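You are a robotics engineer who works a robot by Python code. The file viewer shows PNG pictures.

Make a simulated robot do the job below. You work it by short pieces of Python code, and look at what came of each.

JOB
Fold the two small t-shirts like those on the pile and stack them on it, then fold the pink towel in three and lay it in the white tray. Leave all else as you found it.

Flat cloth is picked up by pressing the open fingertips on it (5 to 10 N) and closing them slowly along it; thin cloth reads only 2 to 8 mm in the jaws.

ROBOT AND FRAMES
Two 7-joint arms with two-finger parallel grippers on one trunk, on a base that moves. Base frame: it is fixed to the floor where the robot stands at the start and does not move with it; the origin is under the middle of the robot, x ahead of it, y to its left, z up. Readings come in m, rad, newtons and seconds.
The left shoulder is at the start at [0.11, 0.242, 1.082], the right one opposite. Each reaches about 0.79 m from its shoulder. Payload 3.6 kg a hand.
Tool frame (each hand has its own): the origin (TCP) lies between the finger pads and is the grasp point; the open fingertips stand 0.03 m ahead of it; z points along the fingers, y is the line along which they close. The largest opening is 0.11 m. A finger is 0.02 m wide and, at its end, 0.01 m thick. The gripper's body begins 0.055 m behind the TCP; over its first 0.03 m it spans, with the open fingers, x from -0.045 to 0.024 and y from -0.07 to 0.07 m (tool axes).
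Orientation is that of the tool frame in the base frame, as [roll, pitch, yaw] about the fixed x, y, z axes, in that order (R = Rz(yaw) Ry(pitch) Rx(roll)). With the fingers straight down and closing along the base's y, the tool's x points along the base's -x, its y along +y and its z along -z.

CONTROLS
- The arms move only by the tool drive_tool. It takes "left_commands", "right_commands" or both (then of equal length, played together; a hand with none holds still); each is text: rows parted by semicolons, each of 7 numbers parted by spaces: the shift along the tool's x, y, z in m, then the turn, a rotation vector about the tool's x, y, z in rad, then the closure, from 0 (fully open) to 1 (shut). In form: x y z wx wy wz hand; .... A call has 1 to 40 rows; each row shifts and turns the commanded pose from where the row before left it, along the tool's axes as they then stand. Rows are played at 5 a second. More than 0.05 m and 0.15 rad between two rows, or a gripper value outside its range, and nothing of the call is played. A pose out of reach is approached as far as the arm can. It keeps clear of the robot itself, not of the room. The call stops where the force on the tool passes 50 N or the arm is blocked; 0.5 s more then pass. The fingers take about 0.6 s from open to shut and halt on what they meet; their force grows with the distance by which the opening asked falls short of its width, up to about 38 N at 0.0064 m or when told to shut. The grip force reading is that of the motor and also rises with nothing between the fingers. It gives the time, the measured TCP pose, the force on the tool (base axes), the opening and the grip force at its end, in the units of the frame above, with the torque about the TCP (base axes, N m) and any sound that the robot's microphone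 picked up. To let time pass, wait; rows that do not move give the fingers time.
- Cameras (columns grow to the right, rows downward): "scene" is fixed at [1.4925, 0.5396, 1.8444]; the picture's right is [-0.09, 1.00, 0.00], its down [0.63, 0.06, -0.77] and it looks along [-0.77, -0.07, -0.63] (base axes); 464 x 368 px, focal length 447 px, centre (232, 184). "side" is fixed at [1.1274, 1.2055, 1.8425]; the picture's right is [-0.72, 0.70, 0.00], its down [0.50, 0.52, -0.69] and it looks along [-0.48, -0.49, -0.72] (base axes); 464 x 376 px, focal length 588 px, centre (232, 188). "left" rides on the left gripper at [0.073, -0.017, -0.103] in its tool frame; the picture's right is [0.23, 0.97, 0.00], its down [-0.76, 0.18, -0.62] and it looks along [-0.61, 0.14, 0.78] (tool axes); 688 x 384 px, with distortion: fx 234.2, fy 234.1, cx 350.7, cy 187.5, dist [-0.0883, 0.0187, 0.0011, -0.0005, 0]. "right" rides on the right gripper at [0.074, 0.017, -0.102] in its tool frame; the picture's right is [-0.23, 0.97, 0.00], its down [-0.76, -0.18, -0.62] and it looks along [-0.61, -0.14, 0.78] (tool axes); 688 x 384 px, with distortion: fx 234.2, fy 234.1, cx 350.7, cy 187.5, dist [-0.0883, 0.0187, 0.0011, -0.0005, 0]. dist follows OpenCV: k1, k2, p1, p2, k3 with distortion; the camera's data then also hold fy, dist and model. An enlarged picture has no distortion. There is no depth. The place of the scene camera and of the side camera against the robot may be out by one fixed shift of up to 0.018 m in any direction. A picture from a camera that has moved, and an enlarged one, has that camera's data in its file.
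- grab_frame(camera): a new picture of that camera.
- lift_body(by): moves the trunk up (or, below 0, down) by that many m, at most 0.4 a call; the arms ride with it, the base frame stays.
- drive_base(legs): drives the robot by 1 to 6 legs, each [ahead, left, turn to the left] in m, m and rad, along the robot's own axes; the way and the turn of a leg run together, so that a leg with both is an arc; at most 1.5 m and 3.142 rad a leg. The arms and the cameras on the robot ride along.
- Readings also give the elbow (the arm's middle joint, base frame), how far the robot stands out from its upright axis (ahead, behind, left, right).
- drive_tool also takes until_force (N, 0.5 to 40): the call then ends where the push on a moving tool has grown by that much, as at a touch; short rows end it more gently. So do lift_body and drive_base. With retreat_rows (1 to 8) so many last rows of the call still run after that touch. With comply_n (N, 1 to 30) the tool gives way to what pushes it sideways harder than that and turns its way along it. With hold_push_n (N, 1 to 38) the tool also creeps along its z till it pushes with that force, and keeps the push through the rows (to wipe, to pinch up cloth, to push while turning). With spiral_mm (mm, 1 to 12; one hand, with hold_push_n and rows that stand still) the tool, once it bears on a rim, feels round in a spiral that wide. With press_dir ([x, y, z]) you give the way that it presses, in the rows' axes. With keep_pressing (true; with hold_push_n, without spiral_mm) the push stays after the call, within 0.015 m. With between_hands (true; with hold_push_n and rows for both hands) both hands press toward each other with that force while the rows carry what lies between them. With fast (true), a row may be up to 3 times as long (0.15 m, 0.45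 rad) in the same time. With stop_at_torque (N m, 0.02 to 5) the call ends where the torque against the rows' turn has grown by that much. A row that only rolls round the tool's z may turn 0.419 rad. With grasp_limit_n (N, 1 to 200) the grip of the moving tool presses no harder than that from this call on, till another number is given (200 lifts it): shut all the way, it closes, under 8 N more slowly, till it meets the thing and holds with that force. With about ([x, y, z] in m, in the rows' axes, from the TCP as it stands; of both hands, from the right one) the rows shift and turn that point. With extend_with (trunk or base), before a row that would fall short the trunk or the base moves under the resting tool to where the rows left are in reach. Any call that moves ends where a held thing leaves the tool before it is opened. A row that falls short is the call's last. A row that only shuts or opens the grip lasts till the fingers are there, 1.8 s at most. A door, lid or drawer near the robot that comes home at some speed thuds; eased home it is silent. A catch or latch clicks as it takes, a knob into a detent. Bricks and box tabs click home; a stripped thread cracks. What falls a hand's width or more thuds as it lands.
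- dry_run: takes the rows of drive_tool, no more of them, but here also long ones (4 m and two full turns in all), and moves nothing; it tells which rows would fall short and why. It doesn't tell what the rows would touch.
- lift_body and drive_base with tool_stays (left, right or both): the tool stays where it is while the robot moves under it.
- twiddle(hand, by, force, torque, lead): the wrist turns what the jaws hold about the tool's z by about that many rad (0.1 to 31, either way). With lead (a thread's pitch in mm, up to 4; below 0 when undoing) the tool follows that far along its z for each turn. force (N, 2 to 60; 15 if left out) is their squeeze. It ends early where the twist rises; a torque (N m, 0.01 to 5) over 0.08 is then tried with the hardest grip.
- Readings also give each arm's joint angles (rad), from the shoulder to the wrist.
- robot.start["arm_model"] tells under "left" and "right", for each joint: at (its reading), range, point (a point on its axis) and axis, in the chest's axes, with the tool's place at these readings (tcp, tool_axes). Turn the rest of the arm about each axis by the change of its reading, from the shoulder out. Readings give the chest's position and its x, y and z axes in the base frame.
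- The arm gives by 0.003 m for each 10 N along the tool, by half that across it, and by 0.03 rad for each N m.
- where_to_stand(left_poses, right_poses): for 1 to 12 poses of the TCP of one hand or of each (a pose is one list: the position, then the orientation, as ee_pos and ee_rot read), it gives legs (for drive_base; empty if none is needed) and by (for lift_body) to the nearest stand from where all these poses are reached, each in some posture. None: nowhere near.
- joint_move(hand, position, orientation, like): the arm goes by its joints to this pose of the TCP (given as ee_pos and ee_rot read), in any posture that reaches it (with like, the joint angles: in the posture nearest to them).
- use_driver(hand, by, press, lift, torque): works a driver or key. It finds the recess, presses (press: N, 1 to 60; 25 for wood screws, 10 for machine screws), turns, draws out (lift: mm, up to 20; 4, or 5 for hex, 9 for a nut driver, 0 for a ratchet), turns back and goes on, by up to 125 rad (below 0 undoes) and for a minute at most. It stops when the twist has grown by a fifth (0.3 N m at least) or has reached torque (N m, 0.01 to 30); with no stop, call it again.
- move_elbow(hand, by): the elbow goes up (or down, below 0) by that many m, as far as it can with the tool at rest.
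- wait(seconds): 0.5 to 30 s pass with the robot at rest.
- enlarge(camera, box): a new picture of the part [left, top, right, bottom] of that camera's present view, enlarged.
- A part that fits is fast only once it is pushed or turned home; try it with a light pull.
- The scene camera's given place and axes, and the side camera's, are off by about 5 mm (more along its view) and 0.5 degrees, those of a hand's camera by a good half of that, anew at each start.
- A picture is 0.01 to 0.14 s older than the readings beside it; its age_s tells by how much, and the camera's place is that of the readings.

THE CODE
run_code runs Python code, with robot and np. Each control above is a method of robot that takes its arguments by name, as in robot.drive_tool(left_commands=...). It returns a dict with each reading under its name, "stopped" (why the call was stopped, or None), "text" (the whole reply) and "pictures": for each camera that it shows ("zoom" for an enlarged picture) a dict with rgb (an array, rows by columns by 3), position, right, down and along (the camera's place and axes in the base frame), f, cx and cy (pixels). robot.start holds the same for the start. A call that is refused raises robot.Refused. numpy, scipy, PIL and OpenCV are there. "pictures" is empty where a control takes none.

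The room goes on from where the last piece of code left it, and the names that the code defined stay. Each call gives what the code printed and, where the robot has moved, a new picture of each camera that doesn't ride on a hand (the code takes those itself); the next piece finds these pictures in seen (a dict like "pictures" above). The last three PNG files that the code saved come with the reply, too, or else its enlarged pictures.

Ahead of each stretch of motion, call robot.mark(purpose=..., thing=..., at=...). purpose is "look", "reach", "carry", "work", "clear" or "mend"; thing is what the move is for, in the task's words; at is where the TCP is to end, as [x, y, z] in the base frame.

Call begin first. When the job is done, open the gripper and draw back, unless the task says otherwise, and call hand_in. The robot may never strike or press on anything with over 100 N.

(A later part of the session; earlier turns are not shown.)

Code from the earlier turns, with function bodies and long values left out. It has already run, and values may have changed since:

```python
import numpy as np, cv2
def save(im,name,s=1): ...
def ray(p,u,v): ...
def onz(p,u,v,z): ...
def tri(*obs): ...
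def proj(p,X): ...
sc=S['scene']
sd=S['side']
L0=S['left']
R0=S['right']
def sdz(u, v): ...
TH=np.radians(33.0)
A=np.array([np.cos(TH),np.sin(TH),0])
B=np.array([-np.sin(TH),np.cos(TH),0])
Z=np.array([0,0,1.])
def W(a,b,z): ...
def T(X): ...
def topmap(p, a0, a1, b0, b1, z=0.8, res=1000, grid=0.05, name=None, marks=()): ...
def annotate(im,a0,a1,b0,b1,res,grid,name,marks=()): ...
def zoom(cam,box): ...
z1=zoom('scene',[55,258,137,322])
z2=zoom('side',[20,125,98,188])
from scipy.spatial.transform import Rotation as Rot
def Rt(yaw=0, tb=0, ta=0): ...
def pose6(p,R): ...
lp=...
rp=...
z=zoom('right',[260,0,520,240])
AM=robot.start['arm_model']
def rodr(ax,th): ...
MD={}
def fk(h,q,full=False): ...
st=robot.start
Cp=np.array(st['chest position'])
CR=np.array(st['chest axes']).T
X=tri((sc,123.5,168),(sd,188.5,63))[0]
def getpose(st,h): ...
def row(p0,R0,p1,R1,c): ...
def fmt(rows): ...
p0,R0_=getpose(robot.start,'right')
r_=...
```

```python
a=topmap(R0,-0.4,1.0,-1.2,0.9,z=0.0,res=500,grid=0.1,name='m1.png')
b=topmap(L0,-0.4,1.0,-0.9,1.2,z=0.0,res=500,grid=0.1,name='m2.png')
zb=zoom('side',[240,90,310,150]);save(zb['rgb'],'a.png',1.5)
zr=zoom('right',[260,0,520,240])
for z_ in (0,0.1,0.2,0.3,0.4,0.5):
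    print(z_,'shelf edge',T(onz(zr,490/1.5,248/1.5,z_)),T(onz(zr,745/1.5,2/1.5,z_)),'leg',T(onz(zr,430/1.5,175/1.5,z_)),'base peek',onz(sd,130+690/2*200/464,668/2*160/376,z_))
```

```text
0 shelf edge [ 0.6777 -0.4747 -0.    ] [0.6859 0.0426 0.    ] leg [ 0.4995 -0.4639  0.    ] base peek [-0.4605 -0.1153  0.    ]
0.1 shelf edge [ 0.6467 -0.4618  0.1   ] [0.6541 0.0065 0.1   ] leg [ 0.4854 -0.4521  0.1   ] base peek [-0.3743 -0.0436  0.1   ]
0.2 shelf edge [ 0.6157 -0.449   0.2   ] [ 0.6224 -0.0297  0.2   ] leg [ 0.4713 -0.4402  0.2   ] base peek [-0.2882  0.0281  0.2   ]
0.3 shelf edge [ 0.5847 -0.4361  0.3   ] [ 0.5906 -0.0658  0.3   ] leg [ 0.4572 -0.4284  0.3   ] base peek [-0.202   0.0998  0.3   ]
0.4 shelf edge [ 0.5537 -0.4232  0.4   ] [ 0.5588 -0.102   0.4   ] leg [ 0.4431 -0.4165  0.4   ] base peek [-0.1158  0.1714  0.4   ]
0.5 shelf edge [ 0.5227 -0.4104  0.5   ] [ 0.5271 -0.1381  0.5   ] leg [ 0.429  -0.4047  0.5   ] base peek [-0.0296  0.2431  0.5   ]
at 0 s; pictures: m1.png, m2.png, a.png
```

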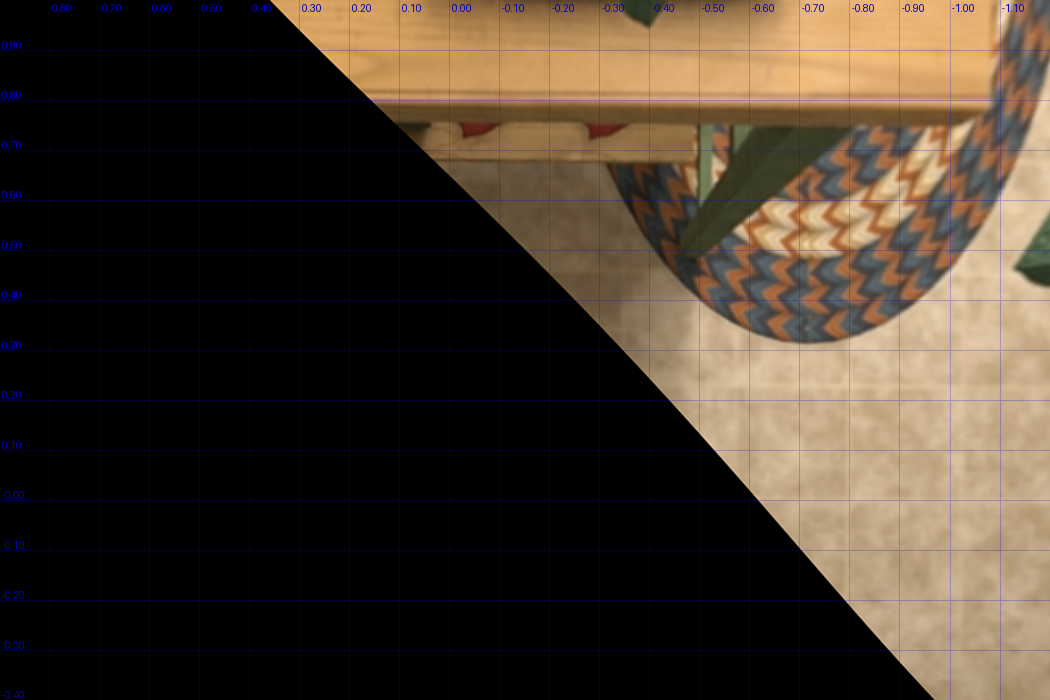

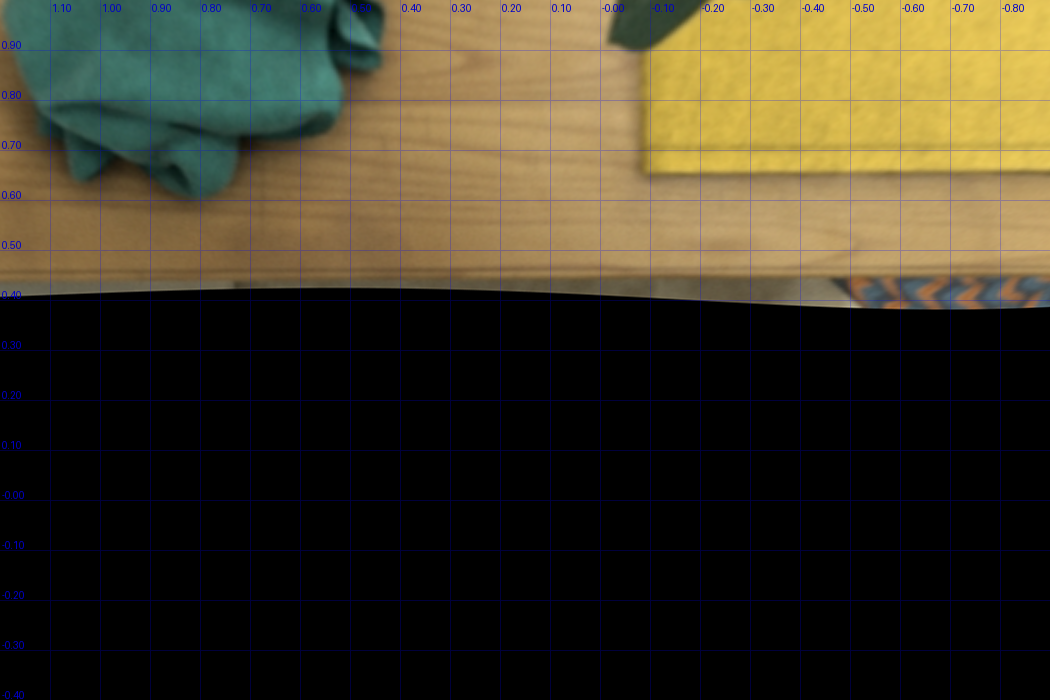

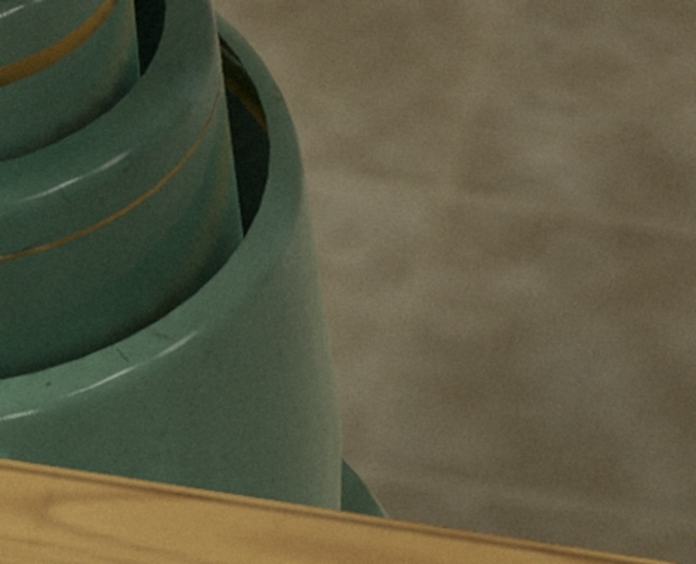

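```python
def ik(h,p,R,q0,wreg=0.0,qref=None,iters=60):
    m=MD[h];q=np.array(q0,float);lo=m['rng'][:,0]+0.02;hi=m['rng'][:,1]-0.02
    for it in range(iters):
        pp,RR,P,AX=fk(h,q,True)
        e=np.r_[p-pp,0.3*Rot.from_matrix(R@RR.T).as_rotvec()]
        if np.linalg.norm(e)<1e-4: break
        J=np.vstack([np.cross(AX,pp-P).T,0.3*AX.T])
        dq=J.T@np.linalg.solve(J@J.T+1e-4*np.eye(6),e)
        n=np.abs(dq).max()
        if n>0.4: dq*=0.4/n
        q=np.clip(q+dq,lo,hi)
    return q,np.linalg.norm(e)
def margin(h,q): m=MD[h]['rng'];return np.minimum(q-m[:,0],m[:,1]-q).min()
Rdown=np.diag([-1.,1,-1])
rng=np.random.default_rng(0)
def sols(h,pb,Rb,n=150):
    p=CR.T@(pb-Cp);R=CR.T@Rb;out=[]
    for i in range(n):
        q,e=ik(h,p,R,rng.uniform(MD[h]['rng'][:,0],MD[h]['rng'][:,1]))
        if e<1e-3:
            P=fk(h,q,True)[2];out.append((q,Cp+CR@P[3]))
    return out
for h,pb in (('right',[0.45,-0.1,0.83]),('right',[0.65,-0.2,0.83]),('left',[0.45,0.1,0.83])):
    o=sols(h,np.array(pb),Rdown);print(h,pb)
    o.sort(key=lambda s:(np.sign(s[0][5]),s[0][2]))
    for q,el in o[::max(1,len(o)//14)]: print('  ',q.round(2),'elbow',el.round(2),'m %.2f'%margin(h,q))
```

```text
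right [0.45, -0.1, 0.83]
   [ 2.43  0.16 -2.51  2.    2.21 -0.76  1.52] elbow [ 0.38 -0.27  1.24] m 0.05
   [ 2.27  0.34 -2.3   2.    2.06 -1.06  1.72] elbow [ 0.39 -0.32  1.19] m 0.27
   [ 2.14  0.43 -2.14  2.    2.02 -1.25  1.81] elbow [ 0.39 -0.35  1.16] m 0.42
   [ 1.79  0.55 -1.74  2.    1.98 -1.7   1.98] elbow [ 0.39 -0.38  1.07] m 0.51
   [ 1.46  0.54 -1.36  2.    2.02 -2.12  2.14] elbow [ 0.38 -0.38  0.99] m 0.51
   [ 1.16  0.43 -1.01  2.    2.21 -2.67  2.41] elbow [ 0.35 -0.35  0.91] m 0.19
   [ 1.12  0.41 -0.96  2.    2.27 -2.79  2.49] elbow [ 0.35 -0.34  0.9 ] m 0.07
   [ 2.45  0.13 -2.54  2.   -1.28  0.73 -2.03] elbow [ 0.38 -0.27  1.25] m 0.03
   [ 2.41  0.18 -2.49  2.   -1.38  0.8  -2.01] elbow [ 0.38 -0.28  1.23] m 0.08
   [ 2.4   0.2  -2.47  2.   -1.42  0.83 -2.  ] elbow [ 0.38 -0.29  1.23] m 0.10
   [ 1.68  0.56 -1.61  2.   -2.31  1.83 -2.27] elbow [ 0.39 -0.38  1.04] m 0.51
   [ 1.65  0.56 -1.57  2.   -2.35  1.88 -2.3 ] elbow [ 0.39 -0.38  1.03] m 0.51
   [ 1.56  0.55 -1.48  2.   -2.44  1.98 -2.36] elbow [ 0.38 -0.38  1.01] m 0.42
   [ 1.46  0.54 -1.36  2.   -2.58  2.12 -2.46] elbow [ 0.38 -0.38  0.99] m 0.29
   [ 1.39  0.53 -1.28  2.   -2.68  2.22 -2.55] elbow [ 0.37 -0.37  0.97] m 0.18
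   [ 1.32  0.51 -1.2   2.   -2.79  2.33 -2.64] elbow [ 0.37 -0.37  0.95] m 0.07
   [ 1.31  0.5  -1.19  2.   -2.81  2.34 -2.65] elbow [ 0.37 -0.37  0.95] m 0.05
   [ 1.3   0.5  -1.17  2.   -2.84  2.37 -2.68] elbow [ 0.36 -0.37  0.95] m 0.02
   [ 1.3   0.5  -1.17  2.   -2.84  2.37 -2.68] elbow [ 0.36 -0.37  0.95] m 0.02
right [0.65, -0.2, 0.83]
   [ 2.13  0.22 -2.55  1.08  2.71 -1.2   0.79] elbow [ 0.41 -0.3   1.15] m 0.02
   [ 1.92  0.4  -2.    1.08  2.28 -1.51  1.06] elbow [ 0.41 -0.34  1.1 ] m 0.57
   [ 1.78  0.43 -1.72  1.08  2.13 -1.69  1.15] elbow [ 0.4  -0.35  1.07] m 0.74
   [ 1.5   0.4  -1.14  1.08  1.87 -2.08  1.29] elbow [ 0.4  -0.34  1.  ] m 0.79
   [ 1.36  0.3  -0.79  1.08  1.72 -2.32  1.35] elbow [ 0.39 -0.31  0.96] m 0.54
   [ 1.21  0.04 -0.23  1.08  1.37 -2.68  1.33] elbow [ 0.38 -0.25  0.92] m 0.18
   [ 1.24 -0.31  0.4   1.08  0.47 -2.54  0.81] elbow [ 0.38 -0.16  0.94] m 0.10
   [ 2.03  0.33 -2.27  1.08 -1.44  1.35 -2.96] elbow [ 0.41 -0.32  1.13] m 0.04
   [ 1.97  0.37 -2.11  1.08 -1.62  1.44 -2.96] elbow [ 0.41 -0.33  1.11] m 0.05
   [ 1.47  0.38 -1.07  1.08 -2.77  2.13  2.98] elbow [ 0.4  -0.33  0.99] m 0.02
   [ 1.47  0.38 -1.06  1.08 -2.77  2.13  2.98] elbow [ 0.4  -0.33  0.99] m 0.02
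   [ 1.44  0.37 -1.01  1.08 -2.84  2.17  2.95] elbow [ 0.39 -0.33  0.98] m 0.02
   [ 1.22  0.07 -0.28  1.08  2.33  2.66  2.26] elbow [ 0.38 -0.26  0.93] m 0.21
   [ 1.2  -0.16  0.13  1.08  1.79  2.68  1.97] elbow [ 0.38 -0.2   0.92] m 0.18
   [ 1.2  -0.18  0.16  1.08  1.76  2.67  1.96] elbow [ 0.38 -0.19  0.93] m 0.19
left [0.45, 0.1, 0.83]
   [ 2.46  0.12 -2.55  2.    2.24 -0.72  1.47] elbow [0.38 0.26 1.25] m 0.02
   [ 2.31  0.3  -2.35  2.    2.09 -0.99  1.68] elbow [0.39 0.31 1.21] m 0.21
   [ 2.04  0.48 -2.02  2.    2.   -1.39  1.87] elbow [0.4  0.36 1.13] m 0.51
   [ 1.66  0.56 -1.58  2.    1.99 -1.87  2.04] elbow [0.39 0.38 1.03] m 0.51
   [ 1.25  0.48 -1.12  2.    2.11 -2.46  2.29] elbow [0.36 0.36 0.94] m 0.40
   [ 1.2   0.45 -1.06  2.    2.15 -2.56  2.34] elbow [0.35 0.36 0.92] m 0.30
   [ 1.13  0.42 -0.98  2.    2.24 -2.74  2.45] elbow [0.35 0.35 0.91] m 0.12
   [ 2.34  0.27 -2.39  2.   -1.53  0.93 -1.99] elbow [0.39 0.3  1.21] m 0.17
   [ 2.05  0.47 -2.03  2.   -1.92  1.38 -2.06] elbow [0.4  0.36 1.13] m 0.51
   [ 1.99  0.5  -1.97  2.   -1.98  1.45 -2.08] elbow [0.4  0.37 1.12] m 0.51
   [ 1.92  0.52 -1.89  2.   -2.05  1.53 -2.12] elbow [0.39 0.37 1.1 ] m 0.51
   [ 1.56  0.55 -1.47  2.   -2.45  1.99 -2.37] elbow [0.38 0.38 1.01] m 0.41
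   [ 1.49  0.54 -1.39  2.   -2.54  2.08 -2.43] elbow [0.38 0.38 0.99] m 0.32
   [ 1.45  0.54 -1.35  2.   -2.59  2.13 -2.47] elbow [0.38 0.38 0.99] m 0.27
   [ 1.4   0.53 -1.29  2.   -2.67  2.21 -2.53] elbow [0.37 0.37 0.97] m 0.20
   [ 1.36  0.52 -1.24  2.   -2.73  2.27 -2.59] elbow [0.37 0.37 0.96] m 0.13
   [ 1.34  0.51 -1.22  2.   -2.76  2.3  -2.61] elbow [0.37 0.37 0.96] m 0.10
   [ 1.3   0.5  -1.17  2.   -2.84  2.37 -2.68] elbow [0.36 0.37 0.95] m 0.02
at 0 s; pictures: none, as the robot has not moved
```

```python
def mosaic(cam,a0,a1,b0,b1,z=0.80,res=2000,tile=0.2):
    H=int(round((a1-a0)*res));Wd=int(round((b1-b0)*res));out=np.zeros((H,Wd,3),np.uint8)
    base=robot.grab_frame(camera=cam)['pictures'][cam];hh,ww=base['rgb'].shape[:2]
    na=max(1,int(np.ceil((a1-a0)/tile)));nb=max(1,int(np.ceil((b1-b0)/tile)))
    ys=np.linspace(0,H,na+1).astype(int);xs=np.linspace(0,Wd,nb+1).astype(int)
    for i in range(na):
        for j in range(nb):
            Bm,Am=np.meshgrid(b1-np.arange(xs[j],xs[j+1])/res,a1-np.arange(ys[i],ys[i+1])/res)
            X=Am[...,None]*A+Bm[...,None]*B+z*Z
            uv=proj(base,X);lo=np.floor(uv.reshape(-1,2).min(0))-2;hi=np.ceil(uv.reshape(-1,2).max(0))+2
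            lo=np.maximum(lo,0);hi=np.minimum(hi,[ww,hh])
            if (hi-lo).min()<8: continue
            zz=zoom(cam,[lo[0],lo[1],hi[0],hi[1]])
            uv=proj(zz,X).astype(np.float32)
            out[ys[i]:ys[i+1],xs[j]:xs[j+1]]=cv2.remap(zz['rgb'],uv[...,0],uv[...,1],cv2.INTER_CUBIC)
    return out
def view(cam,a0,a1,b0,b1,name,z=0.80,res=1600,grid=0.05,marks=(),tile=0.2,gain=1.0):
    im=mosaic(cam,a0,a1,b0,b1,z,res,tile)
    if gain!=1: im=np.clip(im*gain,0,255).astype(np.uint8)
    annotate(im,a0,a1,b0,b1,res,grid,name,marks);return im
i1=view('scene',0.44,1.0,-0.2,0.45,'m1.png',z=0.802);i2=view('side',0.44,1.0,-0.2,0.45,'m2.png',z=0.802)
annotate(topmap(L0,0.44,1.0,-0.2,0.45,z=0.808,res=1600),0.44,1.0,-0.2,0.45,1600,0.05,'m3.png');
```

```text
at 0 s; pictures: m1.png, m2.png, m3.png
```

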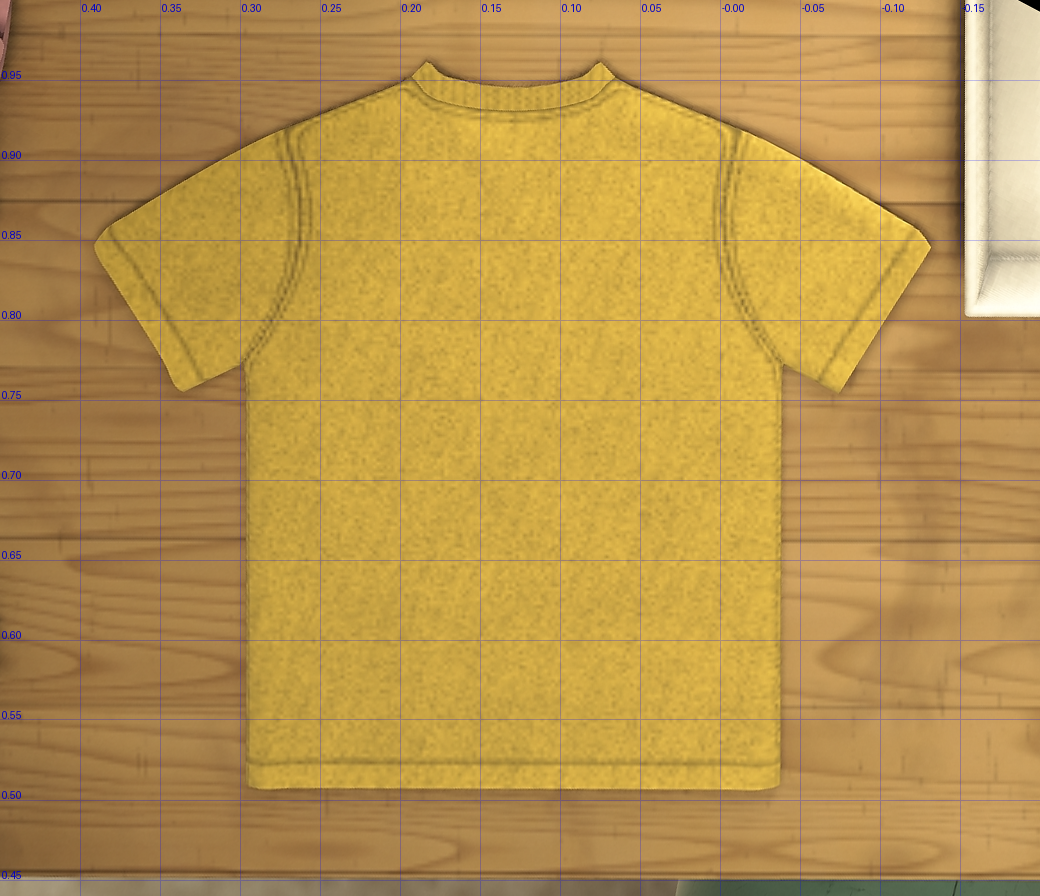

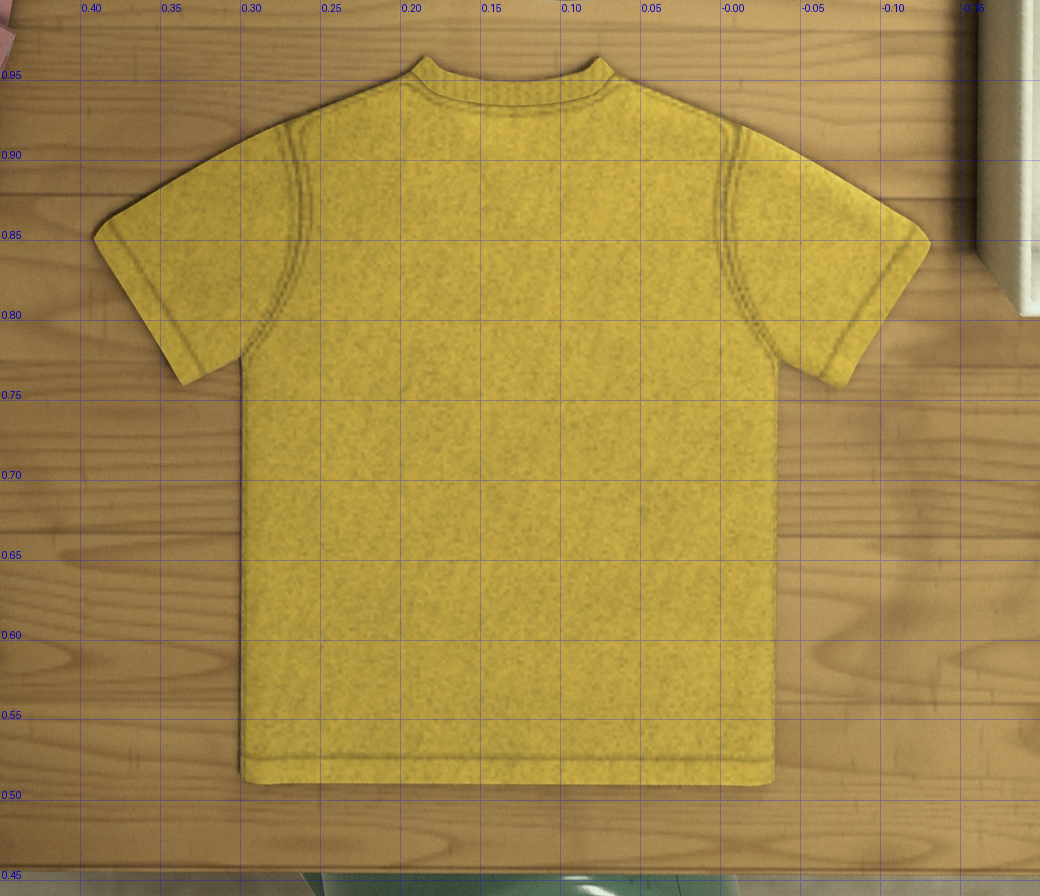

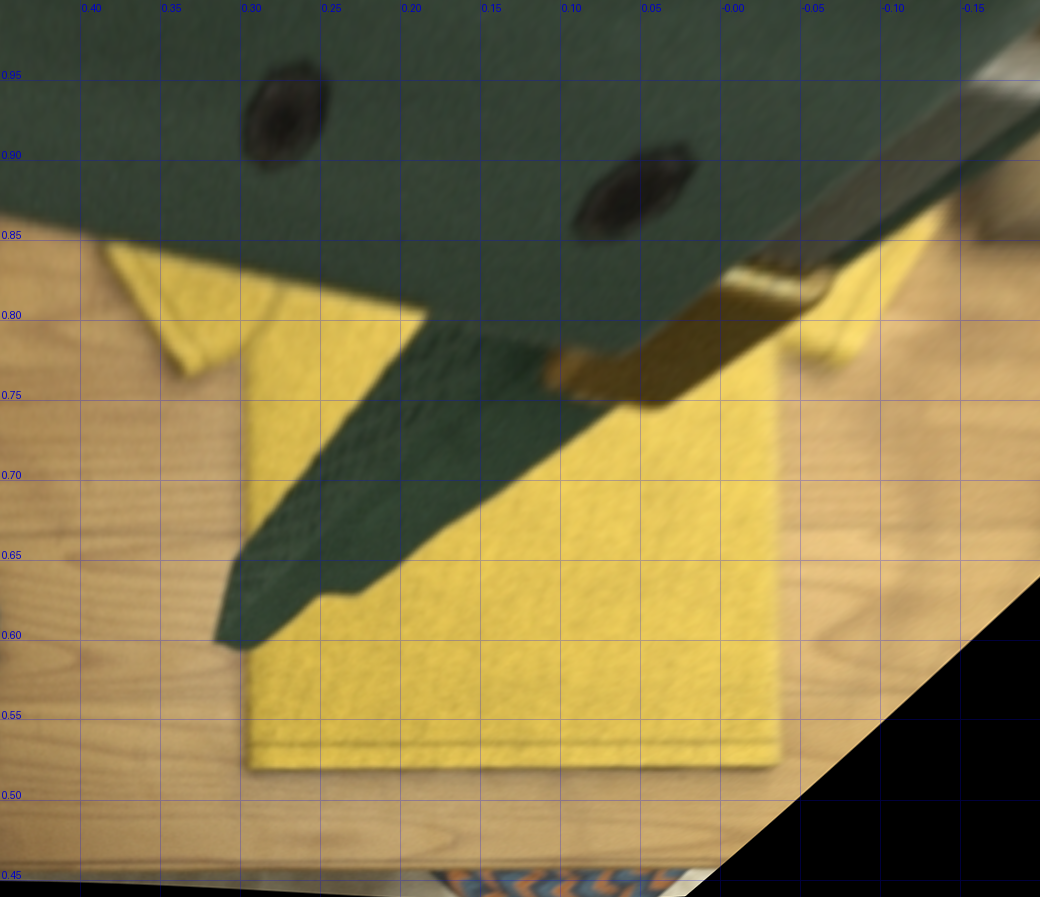

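```python
from scipy.interpolate import PchipInterpolator
from scipy.spatial.transform import Slerp, RotationSpline
cur=dict(robot.start)
def upd(r_):
    for k,v in r_.items():
        if k not in('pictures','text'): cur[k]=v
    return r_
def Rf(yaw=0,tb=0,ta=0):
    # fingers down, camera on the far side (tool x = +A); yaw about z, then fingers lean toward +a (ta) and +b (tb), degrees
    R=np.stack([A,-B,-Z],1)
    R=Rot.from_rotvec(Z*np.radians(yaw)).as_matrix()@R
    v=A*np.radians(tb)-B*np.radians(ta)
    return Rot.from_rotvec(v).as_matrix()@R
def tcp(a,b,z,R): return W(a,b,z)-0.03*R[:,2]     # from fingertip point
def tip(h):
    p,R=getpose(cur,h);return T(p+0.03*R[:,2])
def virt(p,R,base):  # pose as seen from a stand (a,b,heading rel. table) put at the present base pose
    bx,by,bh=cur['robot x, y, heading'];Rc=rodr(Z,bh);Rv=rodr(Z,TH+np.radians(base[2]))
    M=Rc@Rv.T;return np.array([bx,by,0])+M@(p-W(base[0],base[1],0)),M@R
def chest(): return np.array(cur['chest position']),np.array(cur['chest axes']).T
def best(h,p,R,branch,n=40):
    Cp,CR=chest();out=[]
    for i in range(n):
        q0=np.array([1.8,0.45,-1.7,1.5,-2.0 if branch>0 else 2.1,1.6*branch,0.5 if branch>0 else -1.5])+rng.normal(0,0.35,7)
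        q,e=ik(h,CR.T@(p-Cp),CR.T@R,q0)
        if e<1e-3 and q[5]*branch>0: out.append((margin(h,q),q,Cp+CR@fk(h,q,True)[2][3]))
    return max(out,key=lambda s:s[0]) if out else None
base=(0.20,0.13,0)
tests=[('left',(0.84,0.372,0.805),(0,0,0)),('left',(0.84,0.09,0.815),(0,22,22)),('left',(0.535,-0.02,0.805),(0,0,0)),('left',(0.535,0.09,0.815),(0,-30,0)),
('right',(0.535,0.28,0.805),(0,0,0)),('right',(0.535,0.17,0.815),(0,30,0)),('right',(0.84,-0.11,0.805),(0,0,0)),('right',(0.84,0.17,0.815),(0,-22,22)),('right',(0.93,0.06,0.815),(0,0,25)),('right',(0.535,0.06,0.805),(0,0,0))]
for h,t,o in tests:
    R=Rf(*o);p,R=virt(tcp(*t,R),R,base);print(h,t,o)
    for br in (1,-1):
        s=best(h,p,R,br);print('   ',br,None if s is None else ('%.2f'%s[0],s[1].round(2),s[2].round(2)))
```

```text
left (0.84, 0.372, 0.805) (0, 0, 0)
    1 ('0.83', array([ 1.81,  0.56, -1.74,  1.18, -2.02,  1.68,  0.1 ]), array([0.39, 0.38, 1.07]))
    -1 ('0.89', array([ 1.59,  0.55, -1.32,  1.18,  1.98, -1.96, -1.91]), array([0.38, 0.38, 1.02]))
left (0.84, 0.09, 0.815) (0, 22, 22)
    1 ('0.08', array([ 1.72, -0.32, -1.72,  0.74, -2.7 ,  1.93,  0.48]), array([0.4 , 0.12, 1.05]))
    -1 ('0.09', array([ 1.65, -0.31, -1.57,  0.74,  1.56, -2.01, -1.41]), array([0.39, 0.12, 1.03]))
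left (0.535, -0.02, 0.805) (0, 0, 0)
    1 ('0.14', array([ 1.6 , -0.26, -1.59,  1.64, -2.45,  1.99,  1.23]), array([0.4 , 0.13, 1.01]))
    -1 ('0.14', array([ 1.64, -0.26, -1.62,  1.64,  2.02, -1.93, -0.62]), array([0.4 , 0.13, 1.03]))
left (0.535, 0.09, 0.815) (0, -30, 0)
    1 ('0.18', array([ 1.15,  0.42, -1.26,  2.33, -2.65,  1.75,  1.17]), array([0.35, 0.34, 0.9 ]))
    -1 ('0.18', array([ 1.37,  0.46, -1.46,  2.33,  1.52, -1.51, -0.89]), array([0.37, 0.35, 0.96]))
right (0.535, 0.28, 0.805) (0, 0, 0)
    1 ('0.13', array([ 1.58, -0.27, -1.57,  1.62, -2.47,  2.01,  1.21]), array([ 0.39, -0.13,  1.01]))
    -1 ('0.13', array([ 1.62, -0.27, -1.6 ,  1.62,  2.01, -1.96, -0.61]), array([ 0.4 , -0.13,  1.02]))
right (0.535, 0.17, 0.815) (0, 30, 0)
    1 ('0.19', array([ 1.9 ,  0.38, -1.94,  2.32, -2.27,  0.94,  1.84]), array([ 0.41, -0.33,  1.09]))
    -1 ('0.19', array([ 2.  ,  0.34, -2.03,  2.32,  1.32, -0.82, -0.76]), array([ 0.41, -0.32,  1.12]))
right (0.84, -0.11, 0.805) (0, 0, 0)
    1 ('0.83', array([ 1.81,  0.55, -1.74,  1.18, -2.03,  1.68,  0.12]), array([ 0.39, -0.38,  1.07]))
    -1 ('0.89', array([ 1.59,  0.54, -1.32,  1.18,  1.98, -1.96, -1.89]), array([ 0.39, -0.38,  1.02]))
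right (0.84, 0.17, 0.815) (0, -22, 22)
    1 ('0.07', array([ 1.69, -0.33, -1.65,  0.72, -2.79,  1.96,  0.44]), array([ 0.39, -0.11,  1.04]))
    -1 ('0.07', array([ 1.64, -0.33, -1.54,  0.72,  1.53, -2.02, -1.42]), array([ 0.39, -0.11,  1.03]))
right (0.93, 0.06, 0.815) (0, 0, 25)
    1 ('0.55', array([ 1.75,  0.15, -1.69,  0.98, -2.29,  1.35,  0.55]), array([ 0.42, -0.26,  1.06]))
    -1 ('0.55', array([ 1.71,  0.15, -1.59,  0.98,  1.55, -1.41, -1.83]), array([ 0.42, -0.26,  1.04]))
right (0.535, 0.06, 0.805) (0, 0, 0)
    1 ('0.17', array([ 2.03,  0.36, -1.97,  2.34, -2.07,  1.43,  1.55]), array([ 0.41, -0.33,  1.13]))
    -1 ('0.17', array([ 2.35,  0.17, -2.25,  2.34,  1.85, -0.96, -0.91]), array([ 0.39, -0.27,  1.22]))
at 0 s; pictures: none, as the robot has not moved
```

```python
def onb(p,u,v,b):
    o,d=ray(p,u,v);return T(o+d*(b-o@B)/(d@B))
for b_ in (0.73,0.68,0.63):
    print(b_,[onb(sc,u,v,b_).round(2) for u,v in ((366,88),(432,115),(447,120),(385,3),(349,150),(360,80))])
goal={}
for h,t in (('left',(0.84,0.372,0.90)),('right',(0.535,0.28,0.90))):
    R=Rf();p,R=virt(tcp(*t,R),R,base)
    s=best(h,p,R,-1,80);print(h,p,s);goal[h]=(p,R,s[1])
    q0=np.array(cur[h+'_joint angles'])
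    for u in np.linspace(0,1,9):
        pp,RR,P,_=fk(h,q0+(s[1]-q0)*u,True);print('   tip',T(Cp+CR@(pp+0.03*RR[:,2])).round(2),'wrist',T(Cp+CR@P[5]).round(2),'elbow',T(Cp+CR@P[3]).round(2))
z=zoom('scene',[330,0,464,170]);save(z['rgb'],'a.png',1.5)
```

```text
0.73 [array([0.5 , 0.73, 1.11]), array([0.79, 0.73, 1.15]), array([0.84, 0.73, 1.16]), array([0.5 , 0.73, 1.4 ]), array([0.48, 0.73, 0.83]), array([0.46, 0.73, 1.12])]
0.68 [array([0.55, 0.68, 1.14]), array([0.82, 0.68, 1.18]), array([0.87, 0.68, 1.19]), array([0.55, 0.68, 1.42]), array([0.53, 0.68, 0.88]), array([0.51, 0.68, 1.16])]
0.63 [array([0.6 , 0.63, 1.18]), array([0.85, 0.63, 1.21]), array([0.9 , 0.63, 1.22]), array([0.6 , 0.63, 1.44]), array([0.58, 0.63, 0.92]), array([0.56, 0.63, 1.19])]
left [0.6386 0.2437 0.93  ] (np.float64(0.6492303220208875), array([ 1.7809,  0.5617, -1.3544,  1.1884,  2.2131, -2.1559, -1.7791]), array([0.3891, 0.3839, 1.0758]))
   tip [0.54 0.46 1.03] wrist [0.54 0.46 1.25] elbow [0.53 0.19 1.15]
   tip [0.5  0.54 1.16] wrist [0.54 0.41 1.33] elbow [0.53 0.18 1.15]
   tip [0.5  0.54 1.37] wrist [0.55 0.33 1.39] elbow [0.53 0.17 1.15]
   tip [0.55 0.4  1.57] wrist [0.57 0.23 1.42] elbow [0.53 0.16 1.15]
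   tip [0.62 0.14 1.64] wrist [0.6  0.13 1.42] elbow [0.53 0.15 1.14]
   tip [ 0.68 -0.12  1.54] wrist [0.62 0.03 1.38] elbow [0.53 0.13 1.13]
   tip [ 0.7  -0.27  1.31] wrist [ 0.64 -0.05  1.31] elbow [0.54 0.12 1.11]
   tip [ 0.68 -0.26  1.06] wrist [ 0.66 -0.11  1.22] elbow [0.54 0.12 1.09]
   tip [ 0.67 -0.14  0.9 ] wrist [ 0.67 -0.14  1.12] elbow [0.54 0.11 1.08]
right [0.3335 0.152  0.93  ] (np.float64(0.12995197752026594), array([ 2.0045, -0.2715, -1.5785,  1.6306,  2.3121, -1.8197, -0.6731]), array([ 0.3981, -0.1298,  1.134 ]))
   tip [ 0.4  -0.39  0.92] wrist [ 0.4  -0.39  1.14] elbow [ 0.14 -0.48  1.22]
   tip [ 0.45 -0.26  0.94] wrist [ 0.41 -0.35  1.14] elbow [ 0.16 -0.47  1.21]
   tip [ 0.49 -0.15  0.99] wrist [ 0.42 -0.3   1.13] elbow [ 0.18 -0.45  1.2 ]
   tip [ 0.54 -0.09  1.04] wrist [ 0.42 -0.26  1.12] elbow [ 0.2  -0.43  1.19]
   tip [ 0.57 -0.07  1.06] wrist [ 0.42 -0.21  1.12] elbow [ 0.22 -0.41  1.18]
   tip [ 0.59 -0.07  1.03] wrist [ 0.41 -0.17  1.11] elbow [ 0.23 -0.39  1.17]
   tip [ 0.55 -0.07  0.97] wrist [ 0.4  -0.13  1.11] elbow [ 0.24 -0.37  1.16]
   tip [ 0.47 -0.06  0.91] wrist [ 0.38 -0.09  1.12] elbow [ 0.26 -0.35  1.15]
   tip [ 0.36 -0.05  0.9 ] wrist [ 0.36 -0.05  1.12] elbow [ 0.26 -0.33  1.13]
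at 0 s; pictures: a.png
```

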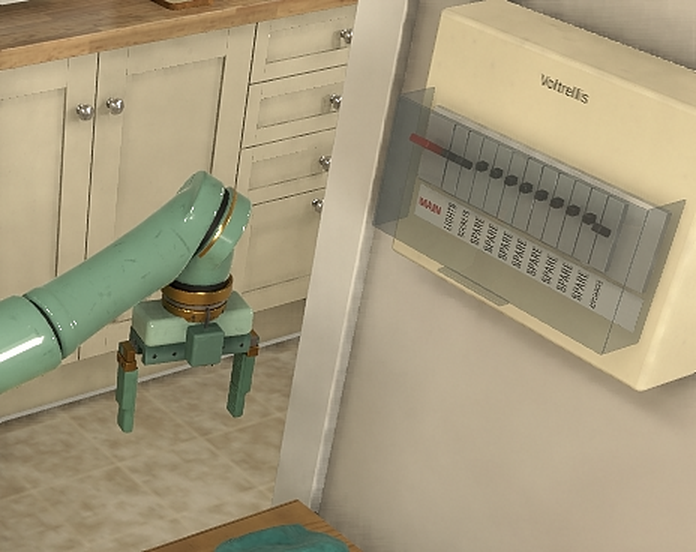

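```python
def seg_rows(p0,R0,keys):
    rows=[]
    for p,R,c in keys:
        rows.append(row(p0,R0,p,R,c));p0,R0=p,R
    return rows
p0,R0_=getpose(cur,'left')
Rz=lambda d: rodr(Z,np.radians(d))
keys=[(np.array([0.5,0.52,1.0]),Rz(-60)@R0_,0.5),(np.array([0.6,0.38,0.96]),Rz(-130)@R0_,0.5),(goal['left'][0],goal['left'][1],0.5)]
for t,o in (((0.84,0.372,0.805),(0,0,0)),((0.84,0.09,0.815),(0,22,22)),((0.535,-0.02,0.805),(0,0,0))):
    R=Rf(*o);keys.append((*virt(tcp(*t,R),R,base),0.5))
print(robot.dry_run(left_commands=fmt(seg_rows(p0,R0_,keys)))['text'])
keys=[(np.array([0.5,0.52,1.0]),Rz(0)@R0_,0.5),(goal['left'][0],Rdown,0.5)]
for t,o in (((0.84,0.372,0.805),(180,0,0)),((0.84,0.09,0.815),(180,22,22)),((0.535,-0.02,0.805),(180,0,0))):
    R=Rf(*o);keys.append((*virt(tcp(*t,R),R,base),0.5))
print(robot.dry_run(left_commands=fmt(seg_rows(p0,R0_,keys)))['text'])
```

```text
left hand would fall short: row 5, 6 (row 5: the arm would meet the other arm; short by 0.102 m and 0.175 rad; another posture of the arm reaches the last pose; with extend_with the robot looks for a place from which the rows are in reach)
left hand would fall short: row 4, 5 (row 4: the arm would meet the other arm; short by 0.102 m and 0.175 rad; another posture of the arm reaches the last pose; with extend_with the robot looks for a place from which the rows are in reach)
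at 0 s; pictures: scene, side
```

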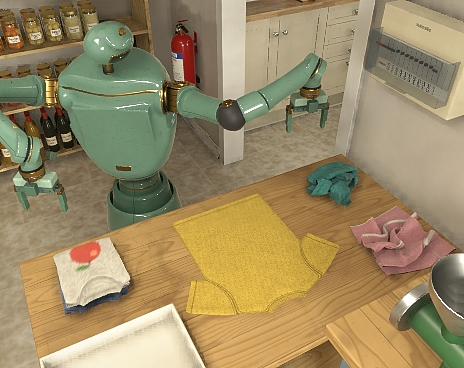

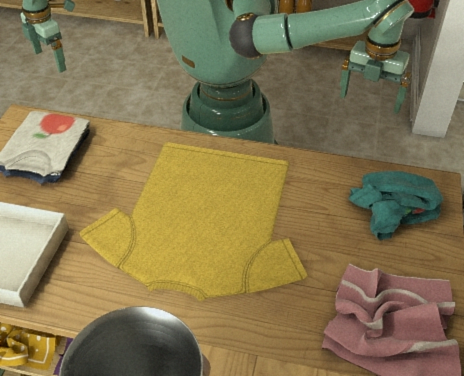

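```python
def vk(t,o,c=0.5,bs=None):
    R=Rf(*o);p=tcp(*t,R)
    if bs is not None: p,R=virt(p,R,bs)
    return (p,R,c)
def dry(KL=None,KR=None):
    kw={}
    if KL: kw['left_commands']=fmt(seg_rows(*getpose(cur,'left'),KL))
    if KR: kw['right_commands']=fmt(seg_rows(*getpose(cur,'right'),KR))
    t=robot.dry_run(**kw)['text'];print(t);return t
pl,Rl=getpose(cur,'left');pr,Rr=getpose(cur,'right')
for sg in (1,-1):
    KL=[(np.array([0.5,0.52,1.0]),Rz(-60)@Rl,0.5),(np.array([0.6,0.38,0.96]),Rz(-130)@Rl,0.5)]
    KR=[(np.array([0.5,-0.05,0.95]),Rz(60*sg)@Rr,0.5),(np.array([0.42,0.05,0.94]),Rz(120*sg)@Rr,0.5)]
    for tl,ol,tr,or_ in ((((0.84,0.372,0.805),(0,0,0),(0.535,0.28,0.805),(0,0,0))),((0.84,0.09,0.815),(0,22,22),(0.535,0.17,0.815),(0,30,0)),((0.535,-0.02,0.805),(0,0,0),(0.84,-0.11,0.805),(0,0,0)),((0.535,0.09,0.815),(0,-30,0),(0.84,0.17,0.815),(0,-22,22))):
        if tl[0]<0.6 and tl[1]<0:
            KL.append(vk((0.7,0.28,0.88),(0,0,0),bs=base));KR.append(vk((0.7,-0.05,0.88),(0,0,0),bs=base))
        KL.append(vk(tl,ol,bs=base));KR.append(vk(tr,or_,bs=base))
    try: dry(KL,KR)
    except robot.Refused as e: print(e)
```

```text
left hand would fall short: row 4, 5, 6, 7 (row 4: the arm would meet the other arm; short by 0.09 m and 0.157 rad; another posture of the arm reaches the last pose; with extend_with the robot looks for a place from which the rows are in reach)
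right hand would fall short: row 1, 2, 3, 4, 5, 6, 7 (row 1: joint 7 at its end (1 is at the shoulder); short by 0.034 m and 0.454 rad; another posture of the arm reaches the last pose; with extend_with the robot looks for a place from which the rows are in reach)
left hand would fall short: row 4, 5, 6, 7 (row 4: joint 2, 3 at its end (1 is at the shoulder); short by 0.268 m and 0.506 rad; another posture of the arm reaches the last pose; with extend_with the robot looks for a place from which the rows are in reach)
at 0 s; pictures: scene, side
```

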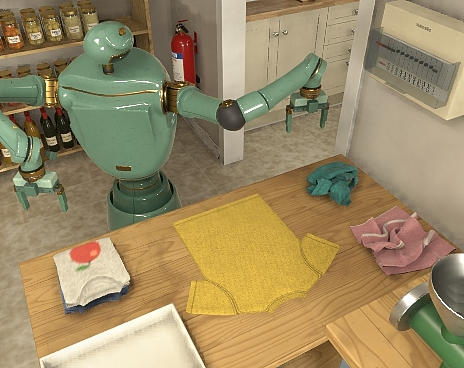

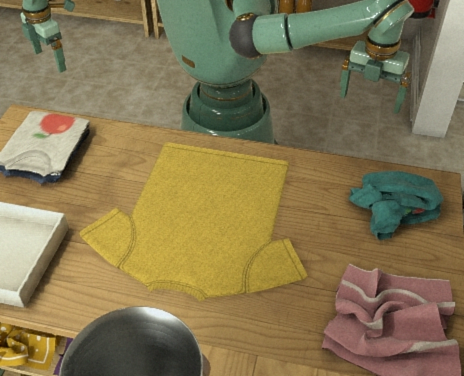

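```python
from scipy.interpolate import CubicSpline
OPEN={'left':0.11,'right':0.11}
def cl(w): return float(np.clip(1-w/0.11,0,1))
def K(a,b,z,o=(0,0,0),w=None):
    R=Rf(*o) if len(o)==3 and np.ndim(o)==1 else np.array(o)
    return (tcp(a,b,z,R),R,w)
def path_rows(h,keys,ns,ease=True):
    p0,R0=getpose(cur,h);w=OPEN[h]
    P=[p0];Rs=[R0];Ws=[w]
    for p,R,ww in keys:
        P.append(np.array(p));Rs.append(R);w=w if ww is None else ww;Ws.append(w)
    t=np.r_[0,np.cumsum(ns)].astype(float);N=int(t[-1])
    if len(P)>2: f=PchipInterpolator(t,np.array(P))
    else: f=lambda x:P[0]+(P[1]-P[0])*x/t[-1]
    sl=Slerp(t,Rot.from_matrix(np.array(Rs)))
    tt=np.arange(1,N+1,dtype=float)
    if ease and N>=5:
        v=np.ones(N);v[0]=v[-1]=0.45;v[1]=v[-2]=0.85;tt=np.cumsum(v)/v.sum()*N;tt[-1]=N
    rows=[];pp,RR=p0,R0
    for x in tt:
        p=f(x);R=sl(x).as_matrix();rows.append(row(pp,RR,p,R,cl(np.interp(x,t,Ws))));pp,RR=p,R
    return rows,w
def report(r_):
    print('t=%.1f'%r_['clock'],'stopped:',r_['stopped'])
    for h in('left','right'):
        print(' ',h,'tip',tip(h).round(4),'open %.4f'%cur[h+'_opening'],'grip',cur[h+'_grasp_force'],'F',T(cur[h+'_wrist_force']).round(1),'q',np.round(cur[h+'_joint angles'],2))
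    for l in r_['text'].split('\n'):
        if not any(l.startswith(s) for s in('clock','left_','right_','trunk tr','robot x','stands','chest')): print('  >',l)
def go(L=None,R=None,ns=None,check=True,ease=True,only_check=False,**kw):
    cmd={};ws={}
    for h,k in(('left',L),('right',R)):
        if k is not None:
            rows,ws[h]=path_rows(h,k,ns,ease);a=np.array(rows)
            mx=(np.linalg.norm(a[:,:3],axis=1).max(),np.linalg.norm(a[:,3:6],axis=1).max())
            lim=3 if kw.get('fast') else 1
            if mx[0]>0.05*lim or mx[1]>0.15*lim: print('ROWS TOO LONG',h,mx);return None
            cmd[h+'_commands']=fmt(rows)
    if check or only_check:
        t=robot.dry_run(**cmd)['text']
        if 'short' in t or only_check: print('DRY:',t);return None
    r_=upd(robot.drive_tool(**cmd,**kw));OPEN.update(ws);report(r_);return r_
def mark(purpose,thing,p): robot.mark(purpose=purpose,thing=thing,at=[float(x) for x in p])
mark('reach','yellow t-shirt',tcp(0.84,0.372,0.81,Rf()))
r_=go(L=[(np.array([0.40,0.60,1.04]),Rz(-10)@Rl,0.08),(np.array([0.52,0.46,1.02]),Rz(-20)@Rl,0.05)],
      R=[(np.array([0.50,-0.09,0.95]),Rz(-90)@Rr,0.08),(np.array([0.42,-0.05,0.94]),Rz(-179.6)@Rr,0.05)],ns=[12,12])
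if r_:
    try:
        r_=upd(robot.joint_move(hand='left',position=[float(x) for x in goal['left'][0]],orientation=pose6(*goal['left'][:2])[3:],like=[float(x) for x in goal['left'][2]]));report(r_)
    except robot.Refused as e: print('refused',e)
```

```text
t=6.0 stopped: None
  left tip [0.6865 0.1028 0.9901] open 0.0510 grip 0.1 F [ 0.4 -0.1  0.1] q [ 1.87 -0.19  1.2   1.49  0.54  2.55  0.8 ]
  right tip [ 0.3249 -0.2709  0.9101] open 0.0510 grip 0.1 F [-0.1  0.4  0.2] q [ 2.5   0.27 -2.11  2.03 -1.39  1.23  1.09]
  > left joints allow a turn about the tool's z of: [5.061, -2.443]
  > right joints allow a turn about the tool's z of: [2.269, -4.014]
t=13.5 stopped: None
  left tip [ 0.6687 -0.1431  0.9   ] open 0.0510 grip 0.1 F [ 0.4  0.1 -0.3] q [ 1.75  0.55 -1.3   1.18  2.2  -2.2  -1.76]
  right tip [ 0.3247 -0.271   0.9101] open 0.0510 grip 0.1 F [-0.1 -0.3  0.1] q [ 2.5   0.27 -2.12  2.02 -1.4   1.23  1.09]
at 13 s; pictures: scene, side
```

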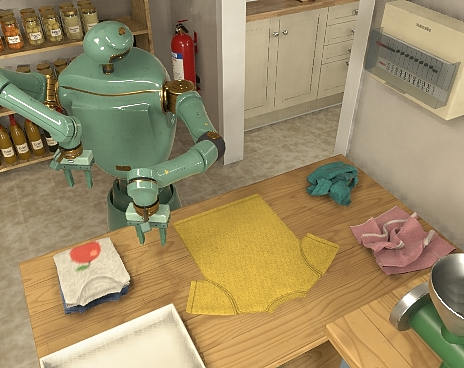

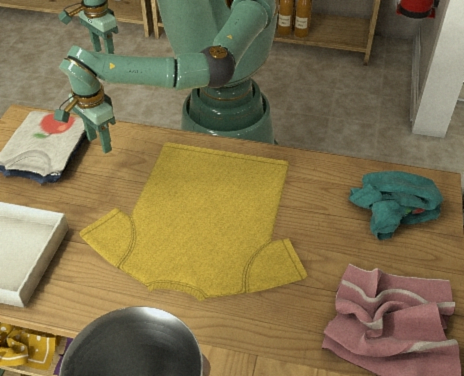

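```python
def base_now():
    x,y,h=cur['robot x, y, heading'];t=T([x,y,0]);return np.array([t[0],t[1],np.degrees(h-TH)])
def leg_to(a,b,hd):
    x,y,h=cur['robot x, y, heading'];d=(rodr(Z,-h)@(W(a,b,0)-np.array([x,y,0])))[:2];th=TH+np.radians(hd)-h
    if abs(th)>1e-3:
        V=np.array([[np.sin(th),-(1-np.cos(th))],[1-np.cos(th),np.sin(th)]])/th;d=np.linalg.solve(V,d)
    return [float(d[0]),float(d[1]),float(th)]
mark('reach','yellow t-shirt',tcp(0.84,0.372,0.81,Rf()))
lg=leg_to(0.20,0.125,0);print(lg)
r_=upd(robot.drive_base(legs=[lg]));report(r_);print(base_now(),cur['stands out'],cur['chest position'])
```

```text
[0.15925559829809643, 0.17651244565542942, 0.5769586531581288]
t=16.6 stopped: None
  left tip [0.8341 0.3673 0.9001] open 0.0510 grip 0.0 F [0.5 0.  0.2] q [ 1.75  0.55 -1.3   1.18  2.2  -2.2  -1.76]
  right tip [0.6161 0.0729 0.9103] open 0.0510 grip 0.0 F [0.3 0.1 0.5] q [ 2.5   0.27 -2.12  2.02 -1.4   1.23  1.09]
[0.1976 0.1224 0.117 ] [0.74, 0.3, 0.45, 0.37] [0.1738, 0.2588, 1.0876]
at 17 s; pictures: scene, side
```

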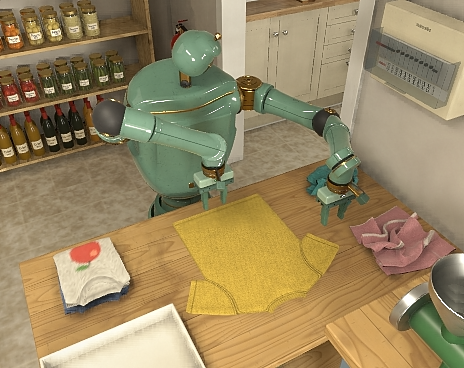

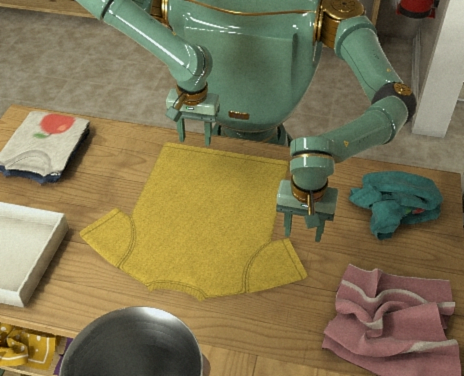

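```python
def finger_pts(h):
    p,R=getpose(cur,h);w=cur[h+'_opening'];out=[]
    for s in(1,-1):
        out.append([p+R@np.array([x,s*(w/2+y),0.03]) for x,y in((0.01,0),(0.01,0.01),(-0.01,0.01),(-0.01,0))])
    return np.array(out)
OFF={'scene':np.zeros(3),'side':np.zeros(3)}
def fingerview(h,cam,half=22,s=1.3):
    b=robot.grab_frame(camera=cam)['pictures'][cam];F=finger_pts(h);c=proj(b,F.reshape(-1,3).mean(0)+[0,0,0.01])
    z=zoom(cam,[c[0]-half*1.26,c[1]-half,c[0]+half*1.26,c[1]+half]);z['position']=z['position']+OFF[cam]
    im=cv2.resize(z['rgb'],None,fx=s,fy=s,interpolation=cv2.INTER_CUBIC)
    for f in F: cv2.polylines(im,[(proj(z,f)*s).round().astype(np.int32)],True,(255,0,0),1)
    return im,z
ims={}
for h in('left','right'):
    for cam in('scene','side'): ims[h,cam]=fingerview(h,cam,half=18 if cam=='scene' else 24)
hh=min(v[0].shape[0] for v in ims.values())
save(np.vstack([np.hstack([ims[h,c][0][:hh] for c in('scene','side')]) for h in('left','right')]),'a.png');print(hh,ims['left','scene'][0].shape)
L1=robot.grab_frame(camera='left')['pictures']['left'];R1=robot.grab_frame(camera='right')['pictures']['right']
topmap(L1,0.6,1.05,0.1,0.7,z=0.808,res=1600,name='m1.png');topmap(R1,0.4,0.8,-0.3,0.4,z=0.808,res=1600,name='m2.png');
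```

```text
478 (478, 603, 3)
at 17 s; pictures: a.png, m1.png, m2.png
```

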